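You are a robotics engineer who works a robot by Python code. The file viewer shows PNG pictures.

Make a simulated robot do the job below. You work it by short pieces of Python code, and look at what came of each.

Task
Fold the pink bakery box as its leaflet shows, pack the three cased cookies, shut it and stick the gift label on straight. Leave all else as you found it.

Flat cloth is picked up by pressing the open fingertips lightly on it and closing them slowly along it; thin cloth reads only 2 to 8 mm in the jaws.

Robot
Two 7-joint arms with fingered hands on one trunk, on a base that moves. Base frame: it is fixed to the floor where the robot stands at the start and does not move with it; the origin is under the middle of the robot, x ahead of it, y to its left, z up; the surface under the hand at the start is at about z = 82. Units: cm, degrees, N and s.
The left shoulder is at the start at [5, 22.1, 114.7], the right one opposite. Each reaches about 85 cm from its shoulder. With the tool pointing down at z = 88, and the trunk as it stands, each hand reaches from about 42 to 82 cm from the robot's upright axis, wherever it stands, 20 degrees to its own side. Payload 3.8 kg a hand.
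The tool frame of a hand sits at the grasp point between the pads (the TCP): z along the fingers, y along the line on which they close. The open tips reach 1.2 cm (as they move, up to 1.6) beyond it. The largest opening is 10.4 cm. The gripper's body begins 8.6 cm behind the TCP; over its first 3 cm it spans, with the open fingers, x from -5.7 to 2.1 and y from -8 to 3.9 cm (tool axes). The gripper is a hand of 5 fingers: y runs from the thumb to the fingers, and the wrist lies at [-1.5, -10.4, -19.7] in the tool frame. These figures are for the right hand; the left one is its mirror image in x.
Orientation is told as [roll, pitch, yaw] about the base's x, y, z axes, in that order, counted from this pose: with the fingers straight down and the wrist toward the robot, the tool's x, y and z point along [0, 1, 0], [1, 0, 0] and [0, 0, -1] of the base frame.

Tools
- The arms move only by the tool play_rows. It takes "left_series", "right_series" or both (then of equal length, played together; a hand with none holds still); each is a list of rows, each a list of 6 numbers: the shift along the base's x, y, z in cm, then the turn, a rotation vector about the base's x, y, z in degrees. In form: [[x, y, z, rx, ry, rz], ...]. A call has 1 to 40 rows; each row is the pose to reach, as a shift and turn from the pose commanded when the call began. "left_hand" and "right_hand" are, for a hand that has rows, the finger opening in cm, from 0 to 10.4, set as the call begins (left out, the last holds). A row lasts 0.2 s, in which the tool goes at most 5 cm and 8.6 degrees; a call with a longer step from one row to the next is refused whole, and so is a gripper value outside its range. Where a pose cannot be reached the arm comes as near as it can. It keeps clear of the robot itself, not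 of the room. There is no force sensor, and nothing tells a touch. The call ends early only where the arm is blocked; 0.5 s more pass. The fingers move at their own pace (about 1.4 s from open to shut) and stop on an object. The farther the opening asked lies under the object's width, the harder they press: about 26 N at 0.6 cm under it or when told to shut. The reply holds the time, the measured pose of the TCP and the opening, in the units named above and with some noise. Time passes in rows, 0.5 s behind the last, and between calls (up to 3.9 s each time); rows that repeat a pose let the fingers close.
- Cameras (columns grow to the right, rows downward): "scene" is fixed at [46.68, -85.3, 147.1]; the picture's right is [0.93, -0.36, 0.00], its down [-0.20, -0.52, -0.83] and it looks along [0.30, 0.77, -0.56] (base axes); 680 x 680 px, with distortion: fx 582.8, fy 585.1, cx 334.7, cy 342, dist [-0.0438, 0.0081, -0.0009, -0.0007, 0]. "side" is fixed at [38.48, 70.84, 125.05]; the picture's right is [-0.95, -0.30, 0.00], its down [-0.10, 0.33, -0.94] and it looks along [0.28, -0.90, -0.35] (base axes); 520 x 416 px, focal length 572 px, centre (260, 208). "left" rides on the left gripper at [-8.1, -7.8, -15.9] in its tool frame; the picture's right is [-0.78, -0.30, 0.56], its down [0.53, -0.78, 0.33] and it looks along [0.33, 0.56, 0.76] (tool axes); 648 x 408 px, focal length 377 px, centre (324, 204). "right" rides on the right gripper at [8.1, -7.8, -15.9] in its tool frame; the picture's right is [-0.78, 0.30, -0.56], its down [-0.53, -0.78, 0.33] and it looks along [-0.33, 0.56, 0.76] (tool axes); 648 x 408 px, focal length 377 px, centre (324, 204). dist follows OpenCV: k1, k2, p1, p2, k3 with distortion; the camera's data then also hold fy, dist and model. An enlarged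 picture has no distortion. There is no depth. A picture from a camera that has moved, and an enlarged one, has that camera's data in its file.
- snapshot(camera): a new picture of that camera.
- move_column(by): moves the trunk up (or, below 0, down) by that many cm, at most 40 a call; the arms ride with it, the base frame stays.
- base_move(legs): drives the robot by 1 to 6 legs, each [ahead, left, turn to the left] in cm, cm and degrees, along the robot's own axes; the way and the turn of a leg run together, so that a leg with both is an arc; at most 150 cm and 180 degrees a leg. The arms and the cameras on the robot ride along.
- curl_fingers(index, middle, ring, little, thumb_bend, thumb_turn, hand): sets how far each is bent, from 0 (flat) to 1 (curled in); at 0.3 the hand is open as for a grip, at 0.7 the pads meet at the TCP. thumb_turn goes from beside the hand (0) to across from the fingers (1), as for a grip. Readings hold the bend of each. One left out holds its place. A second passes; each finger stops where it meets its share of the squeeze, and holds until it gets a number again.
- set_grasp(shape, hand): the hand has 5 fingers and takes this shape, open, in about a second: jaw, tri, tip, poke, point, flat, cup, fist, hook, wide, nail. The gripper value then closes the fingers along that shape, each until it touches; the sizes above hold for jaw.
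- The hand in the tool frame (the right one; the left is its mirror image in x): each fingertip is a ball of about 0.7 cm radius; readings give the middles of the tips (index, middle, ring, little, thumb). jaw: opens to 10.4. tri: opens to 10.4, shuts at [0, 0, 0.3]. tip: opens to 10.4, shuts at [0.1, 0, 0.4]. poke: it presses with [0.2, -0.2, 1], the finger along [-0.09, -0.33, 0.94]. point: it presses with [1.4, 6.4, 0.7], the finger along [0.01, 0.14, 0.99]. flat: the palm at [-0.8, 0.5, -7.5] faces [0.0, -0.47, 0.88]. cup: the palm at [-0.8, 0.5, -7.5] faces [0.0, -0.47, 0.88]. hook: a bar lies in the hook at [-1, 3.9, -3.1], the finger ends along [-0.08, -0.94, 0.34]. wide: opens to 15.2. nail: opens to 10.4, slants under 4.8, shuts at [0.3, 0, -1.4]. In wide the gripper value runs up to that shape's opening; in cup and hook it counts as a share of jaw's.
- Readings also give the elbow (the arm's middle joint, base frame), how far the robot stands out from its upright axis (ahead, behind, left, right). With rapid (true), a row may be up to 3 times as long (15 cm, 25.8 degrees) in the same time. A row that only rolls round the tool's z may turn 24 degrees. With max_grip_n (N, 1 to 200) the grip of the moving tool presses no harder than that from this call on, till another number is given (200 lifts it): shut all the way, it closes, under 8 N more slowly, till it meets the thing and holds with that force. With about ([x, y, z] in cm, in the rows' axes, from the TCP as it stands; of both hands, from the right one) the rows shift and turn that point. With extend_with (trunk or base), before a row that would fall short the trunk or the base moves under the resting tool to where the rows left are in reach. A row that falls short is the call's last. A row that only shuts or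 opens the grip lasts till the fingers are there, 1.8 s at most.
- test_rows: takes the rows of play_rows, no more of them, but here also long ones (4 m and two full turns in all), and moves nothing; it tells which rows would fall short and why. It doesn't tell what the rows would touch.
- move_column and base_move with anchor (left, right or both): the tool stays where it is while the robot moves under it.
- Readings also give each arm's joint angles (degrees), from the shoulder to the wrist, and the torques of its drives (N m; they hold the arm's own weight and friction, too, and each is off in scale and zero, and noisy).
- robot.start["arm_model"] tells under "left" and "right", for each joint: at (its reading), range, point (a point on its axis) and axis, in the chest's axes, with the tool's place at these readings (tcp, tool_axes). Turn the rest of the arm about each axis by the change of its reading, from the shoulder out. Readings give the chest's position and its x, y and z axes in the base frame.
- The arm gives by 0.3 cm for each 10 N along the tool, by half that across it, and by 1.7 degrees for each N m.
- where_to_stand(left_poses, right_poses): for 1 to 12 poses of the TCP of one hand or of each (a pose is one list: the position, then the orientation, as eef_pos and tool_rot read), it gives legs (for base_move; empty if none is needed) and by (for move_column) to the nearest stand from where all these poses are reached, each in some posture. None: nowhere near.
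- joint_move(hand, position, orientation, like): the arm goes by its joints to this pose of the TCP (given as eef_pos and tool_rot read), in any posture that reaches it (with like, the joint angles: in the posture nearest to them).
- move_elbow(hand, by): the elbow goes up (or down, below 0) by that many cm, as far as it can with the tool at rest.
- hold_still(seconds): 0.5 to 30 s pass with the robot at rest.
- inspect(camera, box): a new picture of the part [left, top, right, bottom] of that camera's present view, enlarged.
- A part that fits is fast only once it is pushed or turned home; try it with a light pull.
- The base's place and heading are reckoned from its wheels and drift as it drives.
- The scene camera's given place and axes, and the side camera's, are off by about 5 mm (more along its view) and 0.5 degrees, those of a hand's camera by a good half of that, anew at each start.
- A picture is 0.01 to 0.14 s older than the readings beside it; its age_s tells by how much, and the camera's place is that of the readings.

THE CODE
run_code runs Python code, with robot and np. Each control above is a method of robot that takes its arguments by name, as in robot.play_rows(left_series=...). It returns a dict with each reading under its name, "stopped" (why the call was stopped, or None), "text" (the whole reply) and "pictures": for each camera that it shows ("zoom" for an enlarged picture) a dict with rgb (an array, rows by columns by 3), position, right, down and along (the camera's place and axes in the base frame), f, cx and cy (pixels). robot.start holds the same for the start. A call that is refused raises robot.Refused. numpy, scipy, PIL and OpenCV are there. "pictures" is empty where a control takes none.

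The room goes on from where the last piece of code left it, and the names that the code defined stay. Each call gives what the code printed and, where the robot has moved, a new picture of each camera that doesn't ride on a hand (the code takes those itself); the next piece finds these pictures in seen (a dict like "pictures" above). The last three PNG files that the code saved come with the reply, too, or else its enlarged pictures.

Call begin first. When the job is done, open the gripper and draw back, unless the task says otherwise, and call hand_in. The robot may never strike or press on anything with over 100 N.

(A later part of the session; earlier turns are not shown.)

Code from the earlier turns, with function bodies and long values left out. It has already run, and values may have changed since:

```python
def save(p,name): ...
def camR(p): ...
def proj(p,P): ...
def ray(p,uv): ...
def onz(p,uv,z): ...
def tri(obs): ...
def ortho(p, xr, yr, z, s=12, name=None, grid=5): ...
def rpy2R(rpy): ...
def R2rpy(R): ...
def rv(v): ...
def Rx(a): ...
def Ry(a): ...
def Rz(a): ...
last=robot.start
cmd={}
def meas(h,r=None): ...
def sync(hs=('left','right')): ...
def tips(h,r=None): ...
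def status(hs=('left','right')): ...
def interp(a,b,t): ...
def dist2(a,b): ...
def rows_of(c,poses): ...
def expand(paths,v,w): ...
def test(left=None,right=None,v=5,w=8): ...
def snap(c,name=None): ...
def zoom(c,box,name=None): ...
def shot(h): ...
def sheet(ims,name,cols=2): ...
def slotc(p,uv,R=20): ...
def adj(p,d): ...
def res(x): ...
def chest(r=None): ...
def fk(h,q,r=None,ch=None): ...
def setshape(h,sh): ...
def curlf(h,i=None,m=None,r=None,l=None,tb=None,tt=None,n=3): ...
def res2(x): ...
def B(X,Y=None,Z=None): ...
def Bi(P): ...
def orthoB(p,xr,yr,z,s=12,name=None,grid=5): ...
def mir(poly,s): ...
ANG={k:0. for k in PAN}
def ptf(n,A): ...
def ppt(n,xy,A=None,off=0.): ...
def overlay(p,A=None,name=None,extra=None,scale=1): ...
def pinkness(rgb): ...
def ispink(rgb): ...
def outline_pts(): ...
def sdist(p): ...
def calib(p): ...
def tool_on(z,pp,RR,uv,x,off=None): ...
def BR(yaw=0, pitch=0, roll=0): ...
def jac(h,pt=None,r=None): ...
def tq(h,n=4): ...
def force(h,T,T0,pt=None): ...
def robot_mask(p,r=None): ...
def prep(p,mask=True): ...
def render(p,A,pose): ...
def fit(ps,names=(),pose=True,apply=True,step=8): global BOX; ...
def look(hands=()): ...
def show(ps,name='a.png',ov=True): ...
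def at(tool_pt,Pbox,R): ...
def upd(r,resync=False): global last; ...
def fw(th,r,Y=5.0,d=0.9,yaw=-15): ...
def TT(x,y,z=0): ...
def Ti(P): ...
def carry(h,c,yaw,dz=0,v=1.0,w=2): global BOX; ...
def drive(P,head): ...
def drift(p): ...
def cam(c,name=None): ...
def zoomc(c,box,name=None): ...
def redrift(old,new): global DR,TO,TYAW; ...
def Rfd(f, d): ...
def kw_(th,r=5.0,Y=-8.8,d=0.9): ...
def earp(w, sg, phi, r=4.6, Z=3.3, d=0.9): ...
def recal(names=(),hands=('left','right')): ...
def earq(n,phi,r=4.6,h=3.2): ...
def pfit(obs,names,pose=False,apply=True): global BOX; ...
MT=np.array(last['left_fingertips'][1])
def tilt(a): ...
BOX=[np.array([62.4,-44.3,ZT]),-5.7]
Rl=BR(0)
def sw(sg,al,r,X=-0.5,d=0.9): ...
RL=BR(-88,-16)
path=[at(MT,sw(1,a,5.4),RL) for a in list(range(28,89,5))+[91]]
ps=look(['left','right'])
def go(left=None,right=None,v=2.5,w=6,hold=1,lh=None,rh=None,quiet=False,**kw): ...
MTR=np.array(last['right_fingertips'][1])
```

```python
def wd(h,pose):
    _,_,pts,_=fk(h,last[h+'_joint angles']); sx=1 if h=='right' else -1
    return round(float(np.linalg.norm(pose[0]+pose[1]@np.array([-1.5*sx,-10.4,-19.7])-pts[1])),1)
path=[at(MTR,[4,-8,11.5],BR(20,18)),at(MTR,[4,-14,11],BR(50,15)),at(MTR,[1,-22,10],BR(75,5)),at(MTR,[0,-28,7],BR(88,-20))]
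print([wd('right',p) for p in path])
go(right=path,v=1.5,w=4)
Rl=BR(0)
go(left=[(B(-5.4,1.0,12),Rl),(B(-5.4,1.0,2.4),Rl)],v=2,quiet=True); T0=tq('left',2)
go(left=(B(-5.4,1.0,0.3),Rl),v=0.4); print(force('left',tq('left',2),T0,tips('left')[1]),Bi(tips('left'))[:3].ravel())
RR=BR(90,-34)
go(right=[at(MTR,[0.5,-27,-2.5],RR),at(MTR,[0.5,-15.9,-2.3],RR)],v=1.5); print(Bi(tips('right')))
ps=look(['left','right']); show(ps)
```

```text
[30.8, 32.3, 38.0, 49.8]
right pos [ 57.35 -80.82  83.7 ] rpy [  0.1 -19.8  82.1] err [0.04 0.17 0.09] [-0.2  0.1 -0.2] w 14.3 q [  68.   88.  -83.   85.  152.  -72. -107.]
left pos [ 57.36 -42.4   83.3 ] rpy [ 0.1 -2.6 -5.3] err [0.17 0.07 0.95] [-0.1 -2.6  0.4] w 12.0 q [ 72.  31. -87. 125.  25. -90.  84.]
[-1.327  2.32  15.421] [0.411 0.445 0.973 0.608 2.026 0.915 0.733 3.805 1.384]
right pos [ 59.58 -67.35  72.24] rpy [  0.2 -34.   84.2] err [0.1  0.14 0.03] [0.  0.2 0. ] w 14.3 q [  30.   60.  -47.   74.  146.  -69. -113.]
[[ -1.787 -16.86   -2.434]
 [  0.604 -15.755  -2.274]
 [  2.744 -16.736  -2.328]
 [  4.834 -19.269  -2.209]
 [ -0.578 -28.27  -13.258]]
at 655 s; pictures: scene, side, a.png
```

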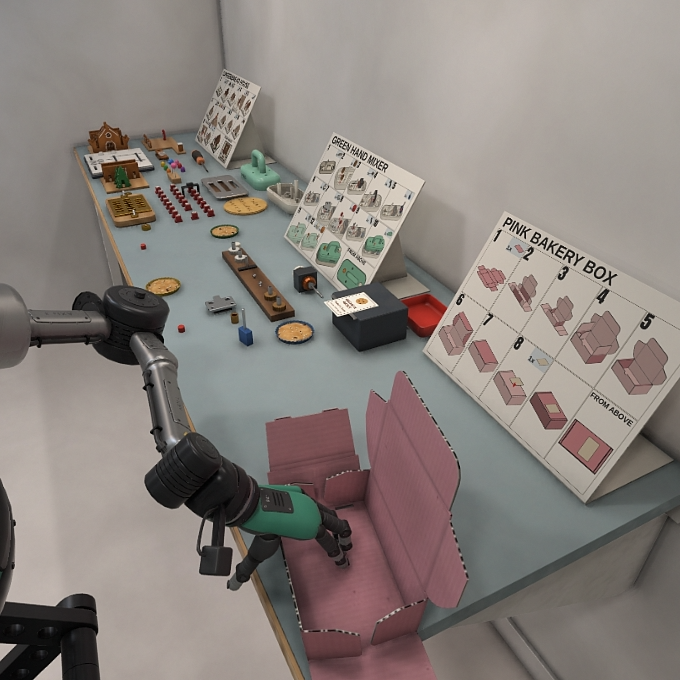

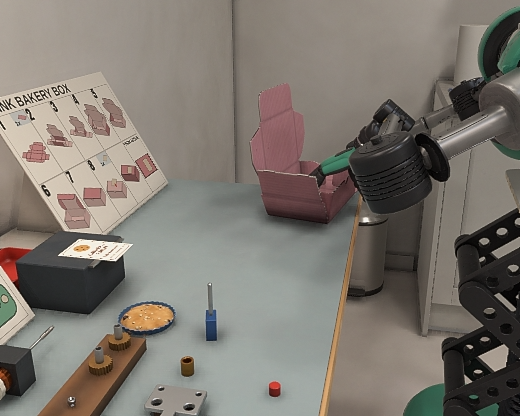

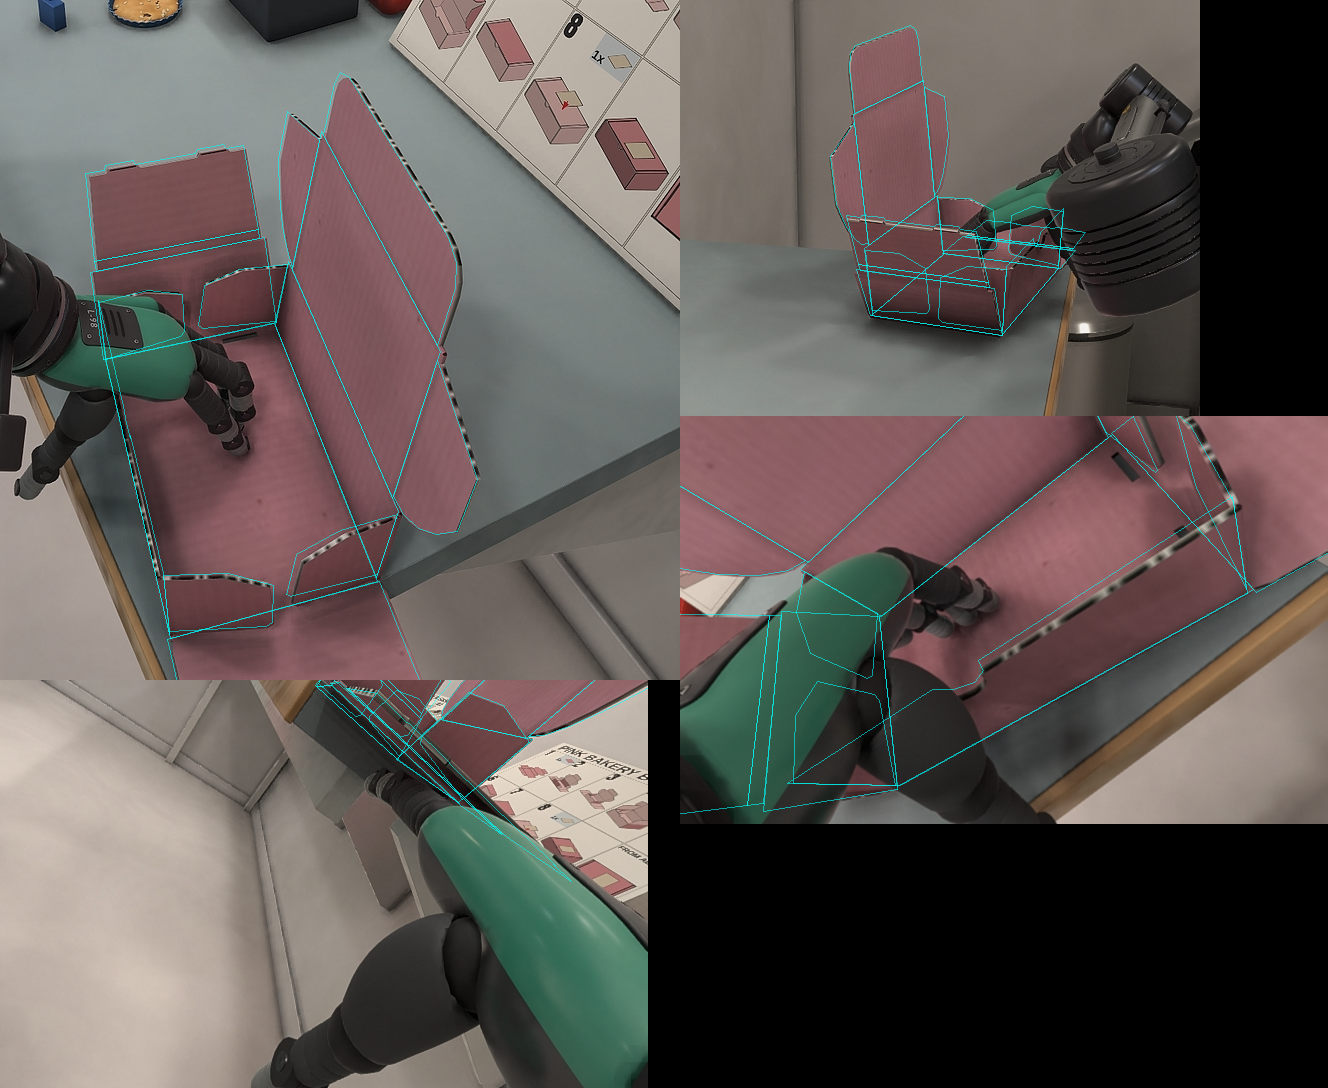

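```python
print(Bi(last['left_elbow']),last['right_elbow'])
path=[at(MTR,sw(-1,a,5.4,X=0.5),BR(90,np.interp(a,[0,30,90],[-34,-25,-16]))) for a in list(range(0,89,5))+[91]]
go(right=path,v=0.6,w=2,hold=5); print(Bi(tips('right'))[1])
ANG.update(OR=89,SR=2,IR=2,FeR=89,KeR=89,F=86.5)
ps=look(['left','right']); show(ps)
```

```text
[-22.043  34.771  19.62 ] [30.88, -88.88, 99.26]
right pos [ 59.82 -64.46  82.88] rpy [ -0.1 -16.3  84.3] err [ 0.05  0.2  -0.01] [ 0.3 -0.1 -0. ] w 14.29 q [ 40.  74. -46. 103. 126. -58. -79.]
[  0.634 -11.339   4.733]
at 662 s; pictures: scene, side, a.png
```

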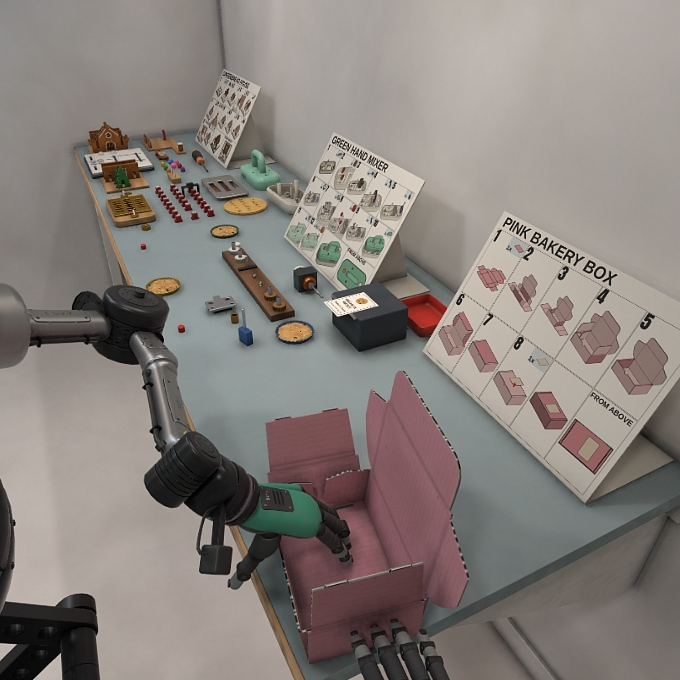

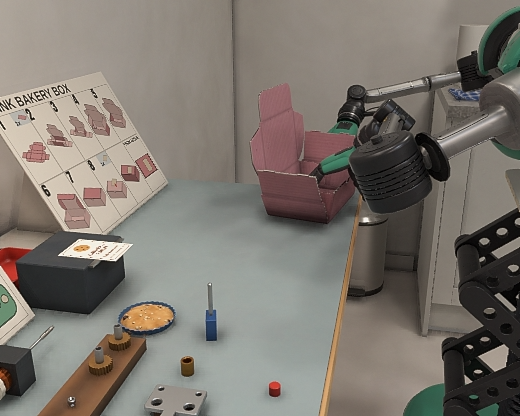

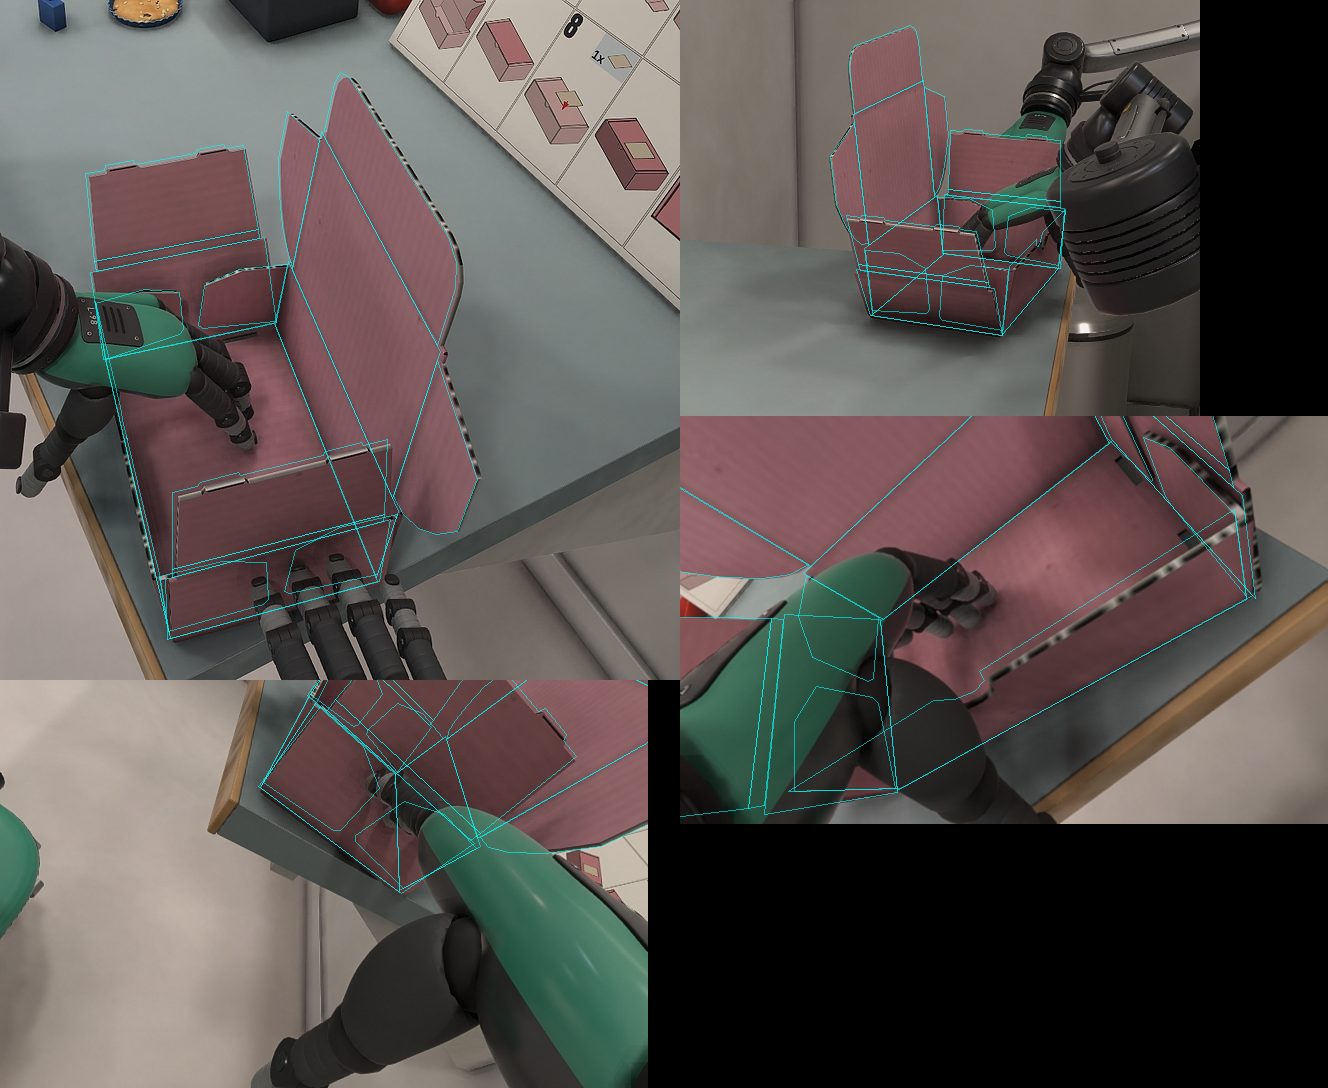

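```python
ANG['F']=83
RR=BR(90,-16)
go(right=[at(MTR,sw(-1,a,5.4,X=0.5),RR) for a in range(85,44,-8)]+[at(MTR,[0.5,-23,6],BR(90,-25))],v=1.2,w=3,quiet=True)
setshape('right','jaw'); go(right=(None,None),rh=10.4,hold=5,quiet=True); print(last['right_fingertips'])
def ip(n,beta,rho=3.3,al=90,X=0.0,d=0.9):
    sg=1 if n=='L' else -1; A=dict(ANG); A['O'+n]=al; A['S'+n]=beta/2; A['I'+n]=beta/2
    return ppt('I'+n,[X,sg*(17.55+rho)],A,off=-d)[0]
def jt(h,w): return np.array([-1.05 if h=='right' else 1.05,w/2+0.72,0.4])
JT=jt('right',10.4)
pre=[at(JT,[0,-20,8],BR(90,-35)),at(JT,ip('R',0,al=50),BR(90,-35))]
p1=[at(JT,ip('R',0,al=a),BR(90,-35)) for a in range(55,91,5)]
p2=[at(JT,ip('R',b),BR(90,np.interp(b,[0,45,90],[-35,-32,-25]))) for b in range(10,96,8)]
go(right=pre,v=1.2,w=3,quiet=True); go(right=p1+p2,v=0.6,w=2,hold=3); print(Bi(tips('right')))
ANG.update(OR=90,SR=45,IR=45)
ps=look(['left','right']); show(ps)
```

```text
[[0.61, 5.85, 0.31], [-1.12, 5.97, 0.3], [-2.83, 6.03, -0.06], [-4.26, 5.76, -1.9], [0.02, -6.05, 0.17]]
right pos [ 60.29 -55.7   88.12] rpy [ -0.1 -25.3  84.3] err [0.06 0.18 0.06] [ 0.3 -0.1 -0.1] w 10.19 q [ 47.  69. -50. 110. 128. -51. -71.]
[[ -1.615  -6.431   8.289]
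 [  0.115  -6.328   8.352]
 [  1.824  -6.429   8.706]
 [  3.251  -7.461  10.256]
 [ -1.027 -17.25    3.331]]
at 679 s; pictures: scene, side, a.png
```

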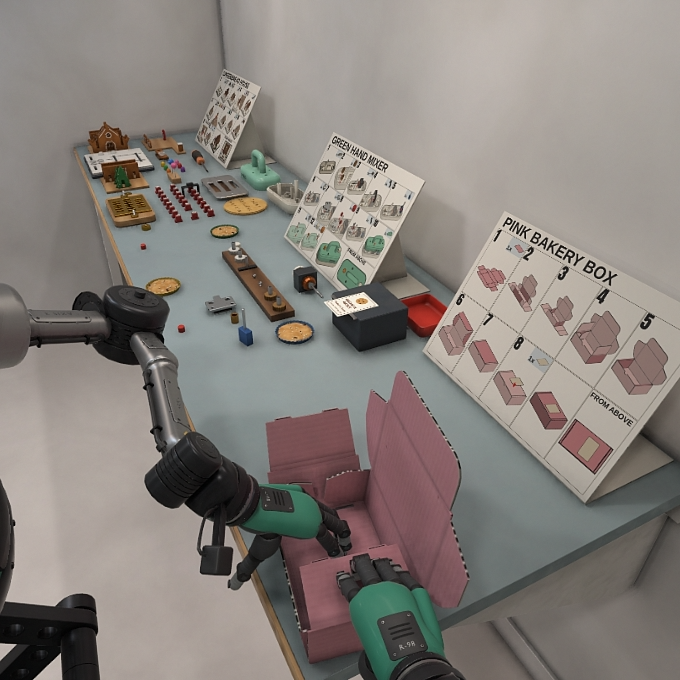

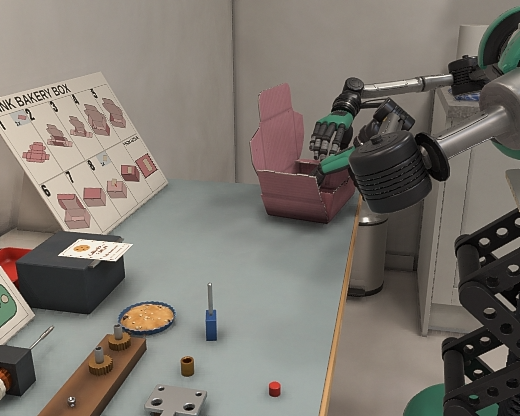

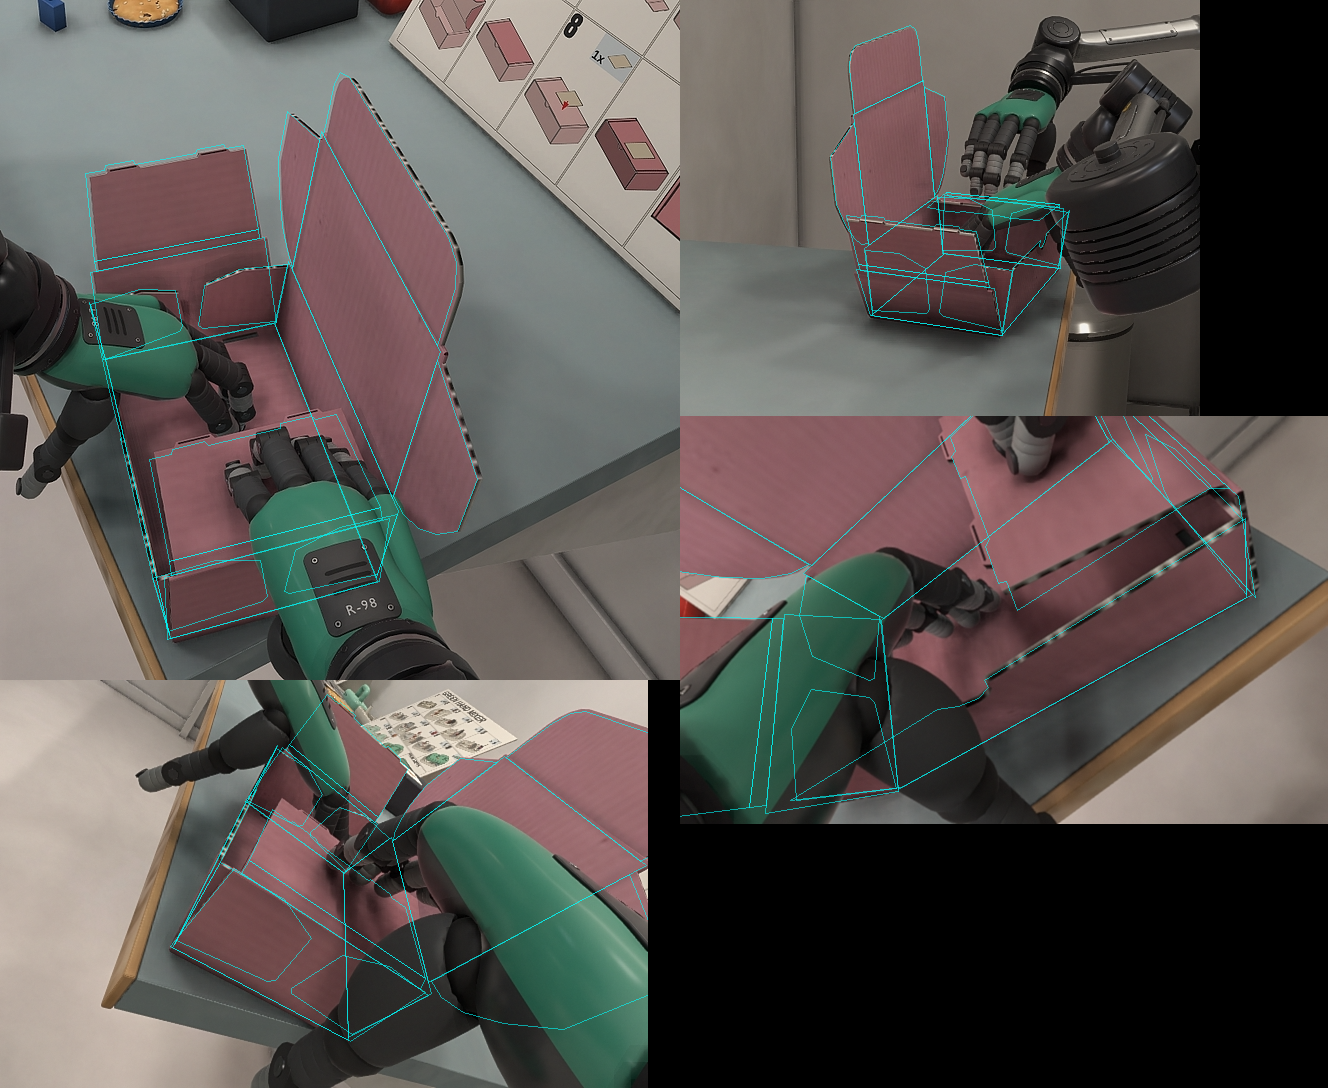

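```python
def rollpose(n,beta,Zt,rho=3.3,Yt=11.3):
    sg=1 if n=='L' else -1; h='left' if n=='L' else 'right'
    Pf=ip(n,beta,rho); dy=Yt-abs(Pf[1]); dz=Pf[2]-Zt
    w=np.hypot(dy,dz)-1.45; pit=-np.degrees(np.arctan2(dz,dy))
    return h,w,at(jt(h,w),Pf,BR(-90*sg,pit)),pit
def jawgo(h,w,pose,**k):
    return go(**{h:pose,h[0]+'h':float(np.clip(w,0,10.4))},**k)
h,w1,_,pit=rollpose('R',98,4.6); print(w1,pit)
for t in np.linspace(0,1,8)[1:]:
    w=10.4+(w1+0.3-10.4)*t
    jawgo(h,w,at(jt(h,w),ip('R',90+8*t),BR(90,-25+(pit+25)*t)),v=0.5,w=2,hold=0,quiet=True)
print(last['right_width'],Bi(tips('right'))[[0,1,2,4]].ravel())
for b,Zt in ((110,4.5),(122,4.4),(134,4.2),(145,4.0)):
    h,w,pose,pit=rollpose('R',b,Zt); jawgo(h,w,pose,v=0.35,w=2,hold=1,quiet=True)
    print(b,round(w,2),round(pit),last['right_width'],Bi(tips('right'))[[1,4]].ravel())
ANG.update(SR=72,IR=72)
ps=look(['left','right']); show(ps)
```

```text
4.335283902577224 -31.714070308277527
Traceback (most recent call last):
  File "code65", line 12, in <module>
    jawgo(h,w,at(jt(h,w),ip('R',90+8*t),BR(90,-25+(pit+25)*t)),v=0.5,w=2,hold=0,quiet=True)
    ~~~~~^^^^^^^^^^^^^^^^^^^^^^^^^^^^^^^^^^^^^^^^^^^^^^^^^^^^^^^^^^^^^^^^^^^^^^^^^^^^^^^^^^
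TypeError: jawgo() got multiple values for argument 'w'
at 679 s; pictures: none, as the robot has not moved
```

```python
def jawgo(h,op,pose,**k):
    return go(**{h:pose,h[0]+'h':float(np.clip(op,0,10.4))},**k)
for t in np.linspace(0,1,8)[1:]:
    w=10.4+(w1+0.3-10.4)*t
    jawgo(h,w,at(jt(h,w),ip('R',90+8*t),BR(90,-25+(pit+25)*t)),v=0.5,w=2,hold=0,quiet=True)
print(last['right_width'],Bi(tips('right'))[[0,1,2,4]].ravel())
for b,Zt in ((110,4.5),(122,4.4),(134,4.2),(145,4.0)):
    h,w,pose,pit=rollpose('R',b,Zt); jawgo(h,w,pose,v=0.35,w=2,hold=1,quiet=True)
    print(b,round(w,2),round(pit),last['right_width'],Bi(tips('right'))[[1,4]].ravel())
ANG.update(SR=72,IR=72)
ps=look(['left','right']); show(ps)
```

```text
3.79 [ -1.701  -7.261   7.339  -0.001  -6.939   7.528   1.688  -6.646   7.97   -1.185 -10.879   5.34 ]
110 4.07 -25 3.79 [  0.076  -6.096   6.914  -1.009 -11.015   4.72 ]
122 3.73 -19 3.68 [  0.203  -6.345   6.344  -0.981 -11.456   4.773]
134 3.34 -14 3.3 [  0.159  -6.619   5.476  -0.946 -11.124   4.593]
145 2.92 -10 2.78 [  0.053  -6.739   5.043  -1.03  -10.846   4.425]
at 690 s; pictures: scene, side, a.png
```

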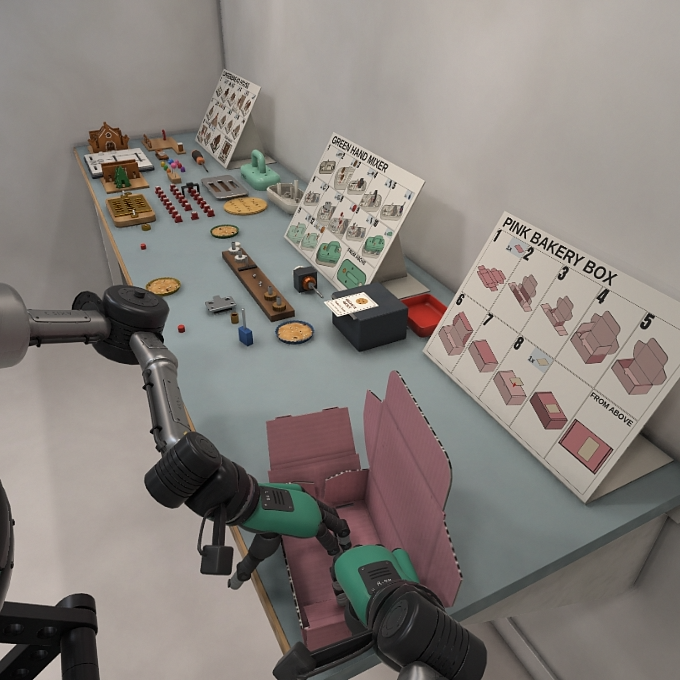

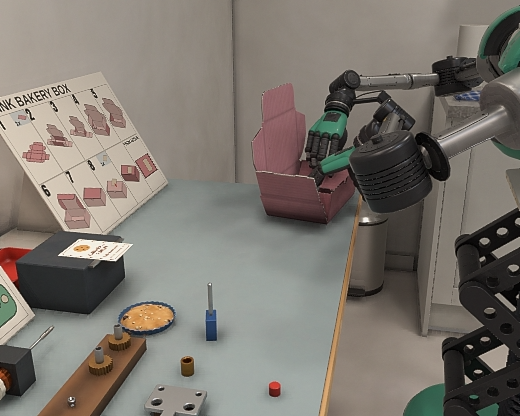

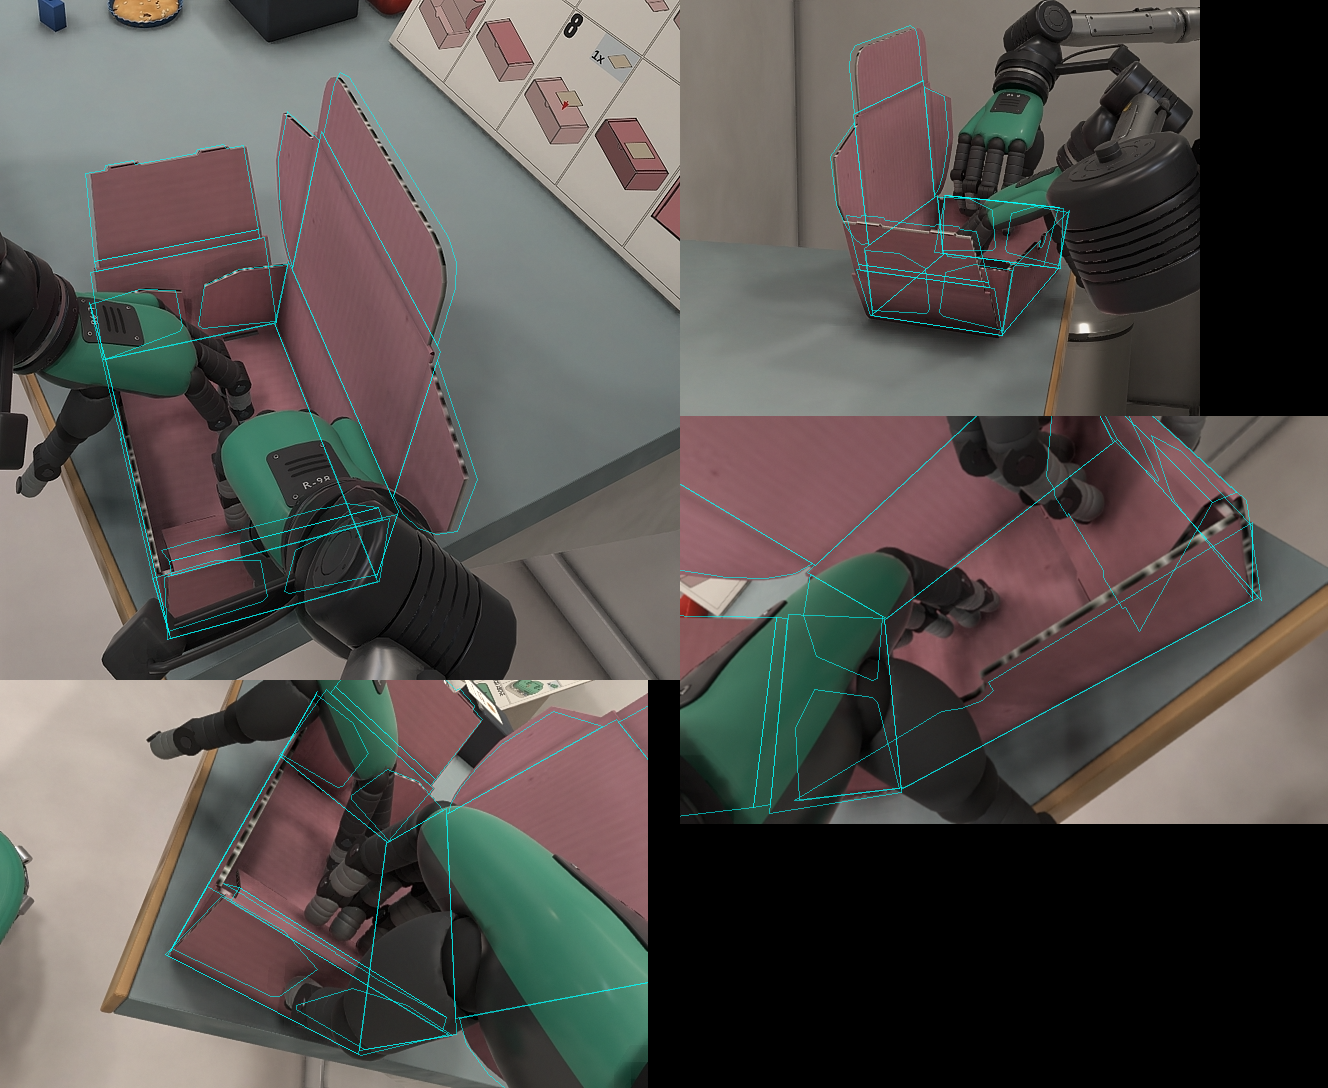

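```python
ANG.update(F=86,K=85.5); BOX[0]=B(0,0.3,0)
for b,Zt,rho in ((152,3.8,3.6),(160,3.4,3.9),(168,3.0,4.1),(175,2.8,4.2)):
    h,w,pose,pit=rollpose('R',b,Zt,rho); jawgo(h,w,pose,v=0.35,w=2,hold=2,quiet=True)
    print(b,round(w,2),round(pit),last['right_width'],Bi(tips('right'))[[1,4]].ravel())
ANG.update(SR=87,IR=87)
ps=look(['left','right']); show(ps,ov=False)
```

```text
152 2.73 -5 2.88 [  0.04   -6.899   4.212  -1.026 -11.237   3.933]
160 2.42 -2 2.36 [  0.184  -7.394   3.746  -0.924 -11.379   3.599]
168 1.98 0 2.08 [  0.111  -7.957   3.325  -0.86  -11.184   3.383]
175 1.51 2 1.87 [  0.152  -7.995   3.176  -0.904 -11.074   3.46 ]
at 695 s; pictures: scene, side, a.png
```

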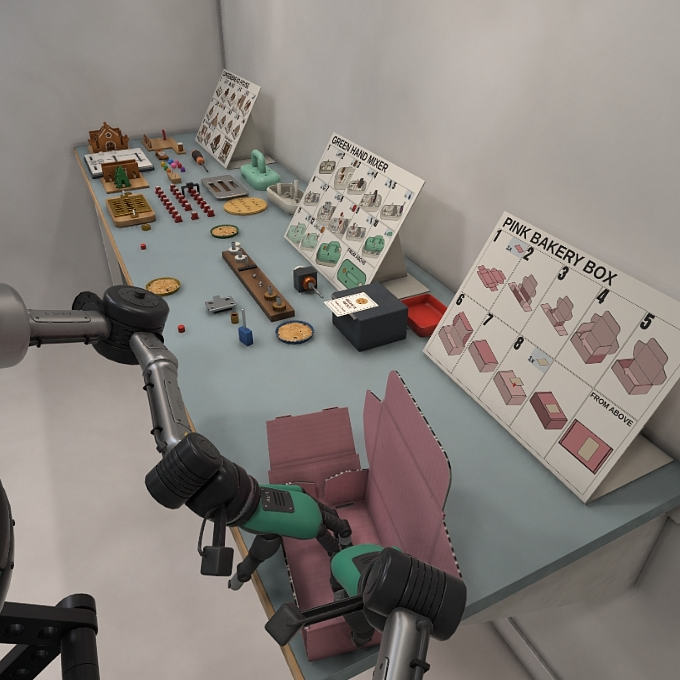

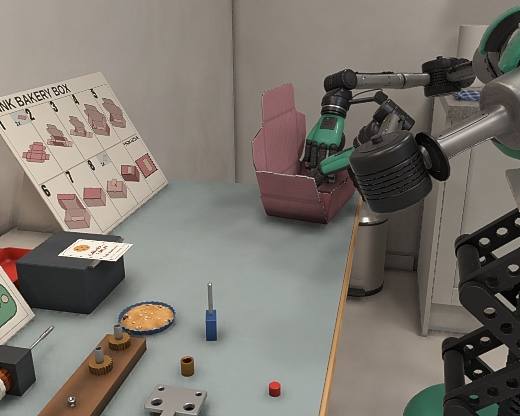

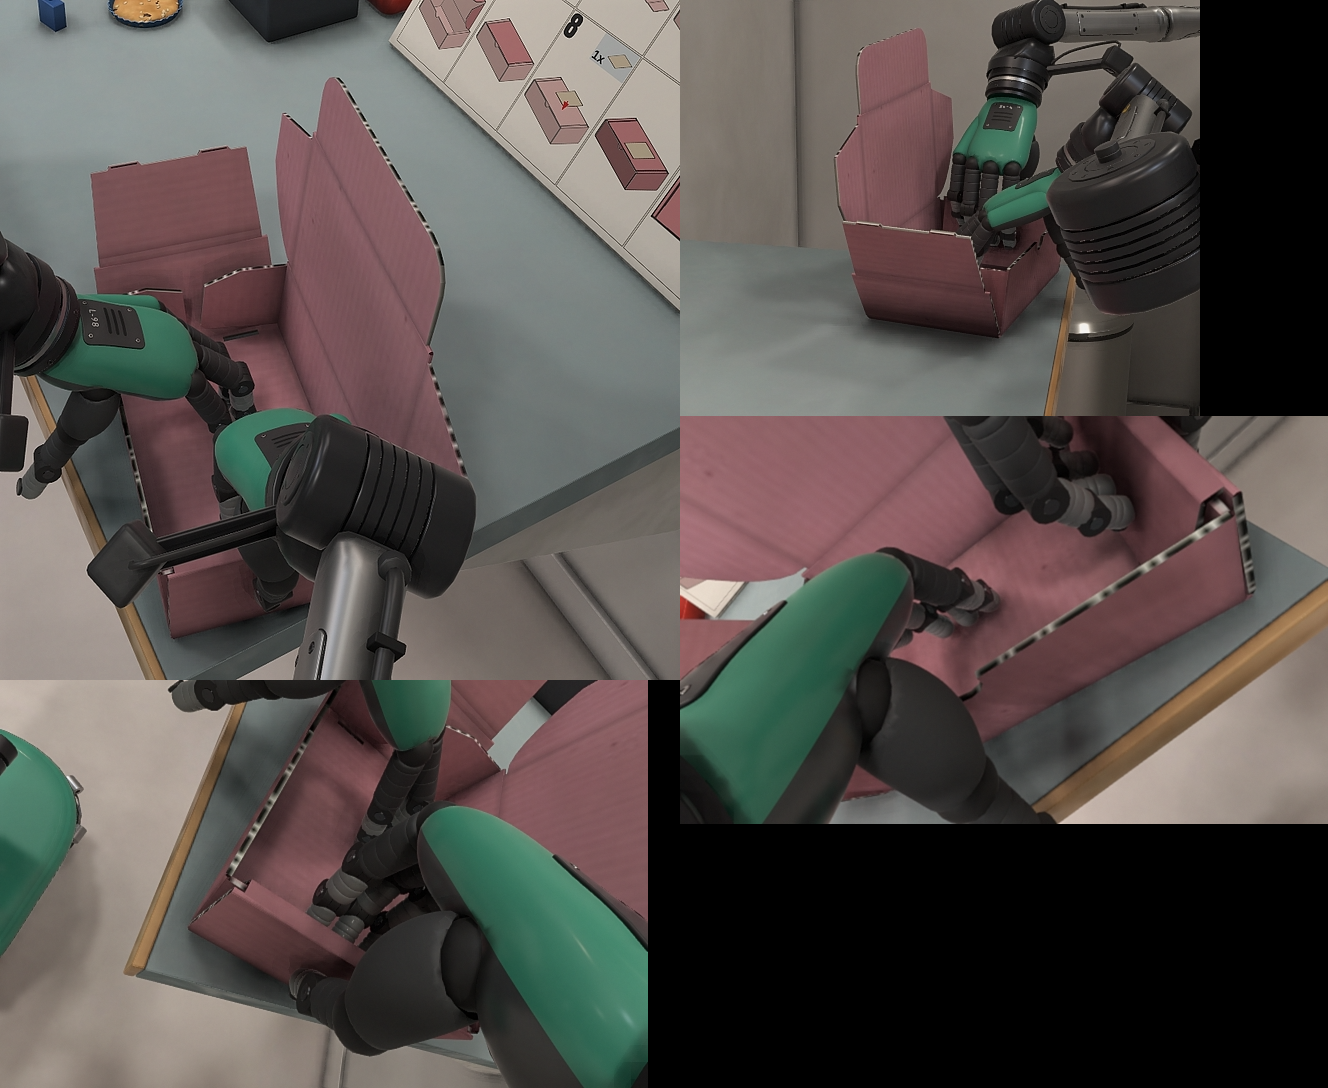

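```python
P=(B(-1.05,-9.85,3.3),BR(90,0))
for op in (1.0,0):
    jawgo('right',op,P,v=0.3,w=1,hold=7,quiet=True); print(op,last['right_width'],Bi(tips('right'))[[0,1,2,4]].ravel())
zoom('left',[360,0,600,200],'b.png')
```

```text
1.0 1.5 [ -1.572  -8.491   3.431   0.028  -8.401   3.294   1.678  -8.482   3.717  -1.012 -11.101   3.428]
0 1.5 [ -1.528  -8.734   3.189   0.072  -8.584   3.112   1.762  -8.664   3.565  -1.038 -11.024   3.23 ]
at 700 s; pictures: scene, side, b.png
```

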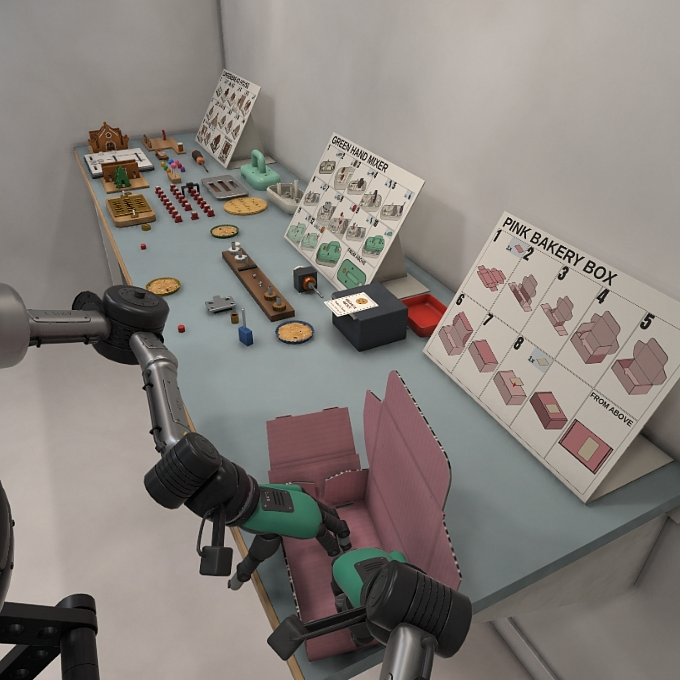

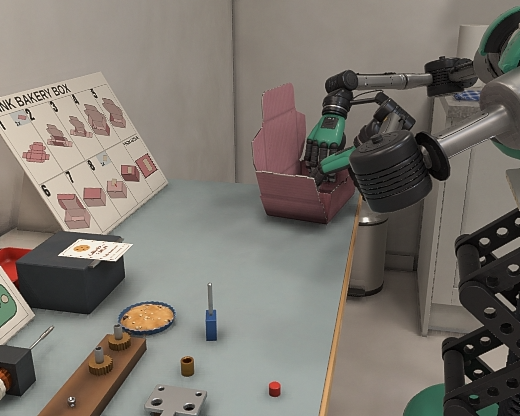

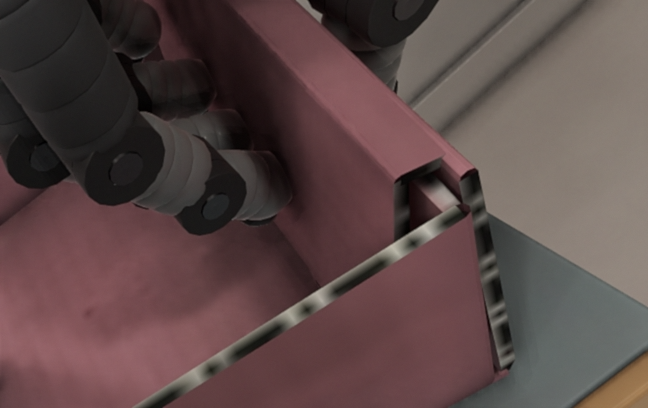

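```python
jawgo('right',3.0,P,hold=5,quiet=True)
jawgo('right',5.0,P,hold=5,quiet=True)
go(right=[(B(-1.05,-9.85,11),BR(90,0)),(B(-1.05,-14,14),BR(85,0))],v=1.2)
ANG.update(SR=90,IR=90)
ps=look(['left','right']); fit(ps,['K','OL']); show(ps)
z=zoomc('left',[360,0,600,200],'b.png')
```

```text
right pos [ 60.09 -57.36  96.17] rpy [ 0.1  0.  79.3] err [0.03 0.17 0.12] [ 0.   0.1 -0. ] w 4.99 q [ 73.  66. -56. 117. 104. -71. -32.]
pose [ 62.62 -44.04  -6.04] {'K': np.float64(85.4), 'OL': np.float64(56.2)}
at 708 s; pictures: scene, side, a.png, b.png
```

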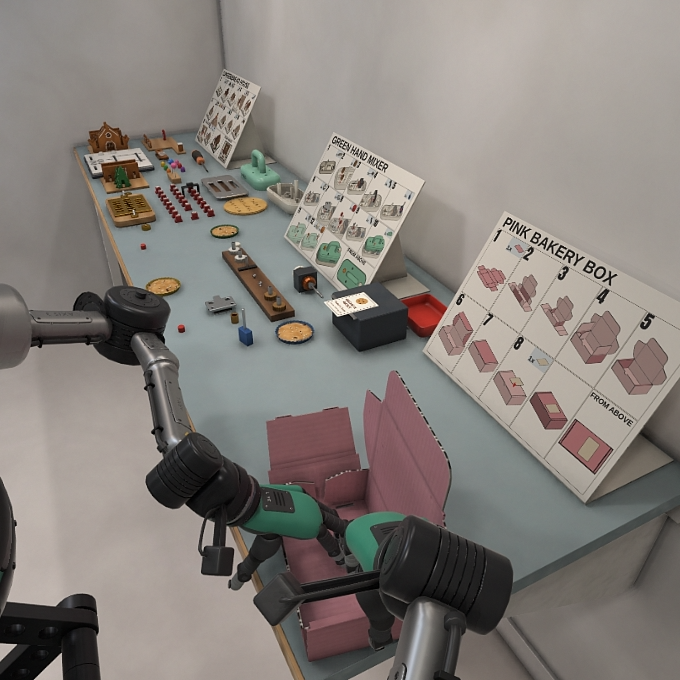

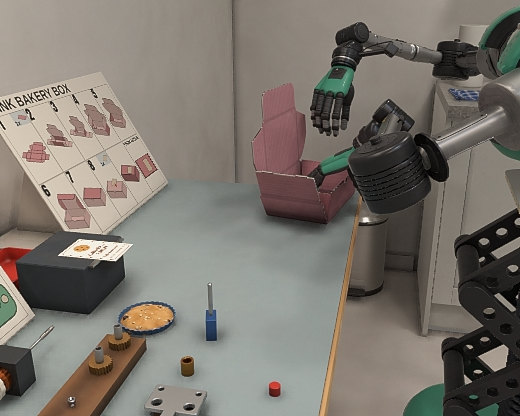

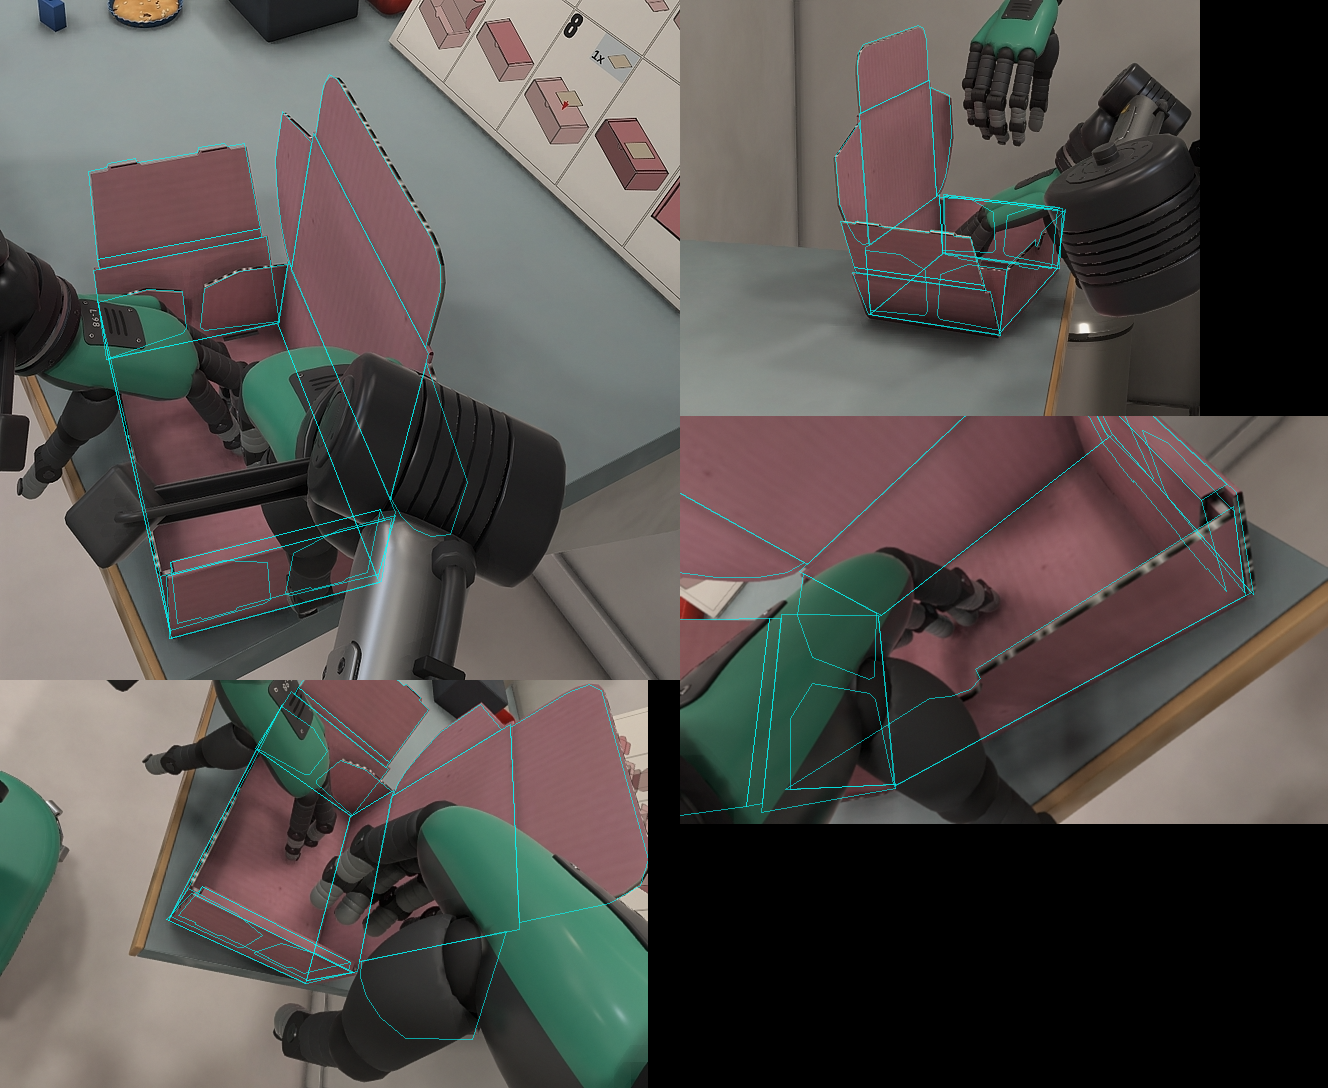

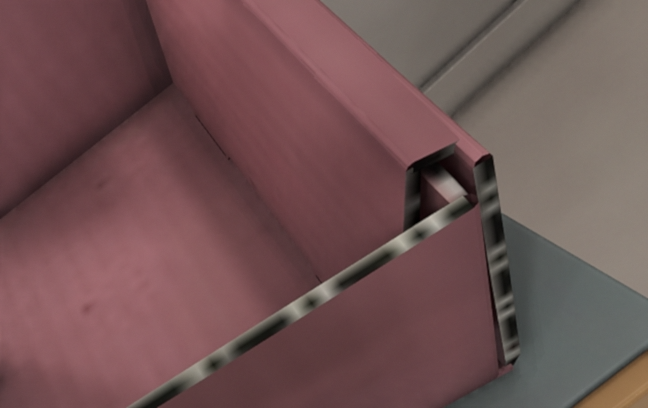

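```python
go(left=(B(-5.4,1.0,2.6),Rl),v=0.5,quiet=True)
go(left=[(B(-5.0,1.0,12),Rl),(B(-3,3,18),BR(-15)),(B(-2,18,19),BR(-60)),(B(-1,30,16),BR(-88,-10))],v=2,quiet=True)
setshape('left','jaw')
go(right=[(B(-2,-4,13),BR(70)),(B(-3,-1.5,13),BR(25)),(B(-5.4,-1.0,12),BR(0))],v=2,w=5,quiet=True)
curlf('right',0.3,0.3,0.3,0.3,0.0,1.0,n=5)
ps=look(['left','right']); fit(ps,['K','OL']); Rl=BR(0)
go(right=(B(-5.4,-1.0,2.4),Rl),v=2,quiet=True); T0=tq('right',2)
go(right=(B(-5.4,-1.0,0.3),Rl),v=0.4); print(force('right',tq('right',2),T0,tips('right')[1]),Bi(tips('right'))[:3].ravel())
JT=jt('left',10.4); print(last['left_fingertips'])
pre=[at(JT,[0,22,10],BR(-90,-25)),at(JT,ip('L',0,al=50),BR(-90,-30))]
p1=[at(JT,ip('L',0,al=a),BR(-90,np.interp(a,[50,70],[-30,-35]))) for a in range(55,91,5)]
p2=[at(JT,ip('L',b),BR(-90,np.interp(b,[0,45,90],[-35,-32,-25]))) for b in range(10,96,8)]
print('thumb z',[round(float(Bi(p+R@np.array([0,-5.9,0.2]))[2]),1) for p,R in pre+p1+p2])
go(left=pre,v=1.2,w=3,quiet=True); go(left=p1+p2,v=0.6,w=2,hold=3); print(Bi(tips('left')))
ANG.update(OL=90,SL=45,IL=45,FeL=89,KeL=89)
ps=look(['left','right']); show(ps)
```

```text
right [0.31, 0.3, 0.3, 0.32, 0.0, 0.96] [[0.58, 5.76, 0.33], [-1.13, 5.92, 0.42], [-2.73, 6.02, 0.0], [-4.27, 5.5, -1.78], [0.2, -7.82, -0.67]]
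pose [ 62.56 -43.87  -6.03] {'K': np.float64(85.1), 'OL': np.float64(56.3)}
right pos [ 57.15 -44.07  83.18] rpy [ 0.  -2.4 -6.1] err [0.06 0.22 0.83] [-0.3 -2.4 -0.1] w 12.18 q [ 79.  33. -93. 127.  30. -97. 101.]
[-2.294 -0.788 14.52 ] [ 0.49  -0.029  1.111  0.541 -1.689  1.103  0.738 -3.339  1.452]
[[-0.61, 5.74, 0.28], [1.2, 5.88, 0.43], [2.77, 5.94, 0.01], [4.31, 5.62, -2.01], [0.03, -6.05, 0.08]]
thumb z [5.2, 2.0, 2.4, 2.7, 3.0, 3.2, 3.5, 3.8, 4.0, 4.1, 4.4, 4.4, 4.5, 4.4, 4.3, 4.2, 4.1, 4.0, 3.8, 3.6, 3.3]
left pos [ 62.79 -31.83  87.86] rpy [  0.4 -25.2 -96.1] err [ 0.01 -0.05 -0.2 ] [-0.2 -0.3  0.1] w 9.79 q [ 56.  48. -51.  92. 122. -70. -74.]
[[-1.654  6.679  7.997]
 [ 0.097  6.422  8.042]
 [ 1.724  6.619  8.348]
 [ 3.252  7.771 10.049]
 [-1.001 17.433  3.162]]
at 746 s; pictures: scene, side, a.png
```

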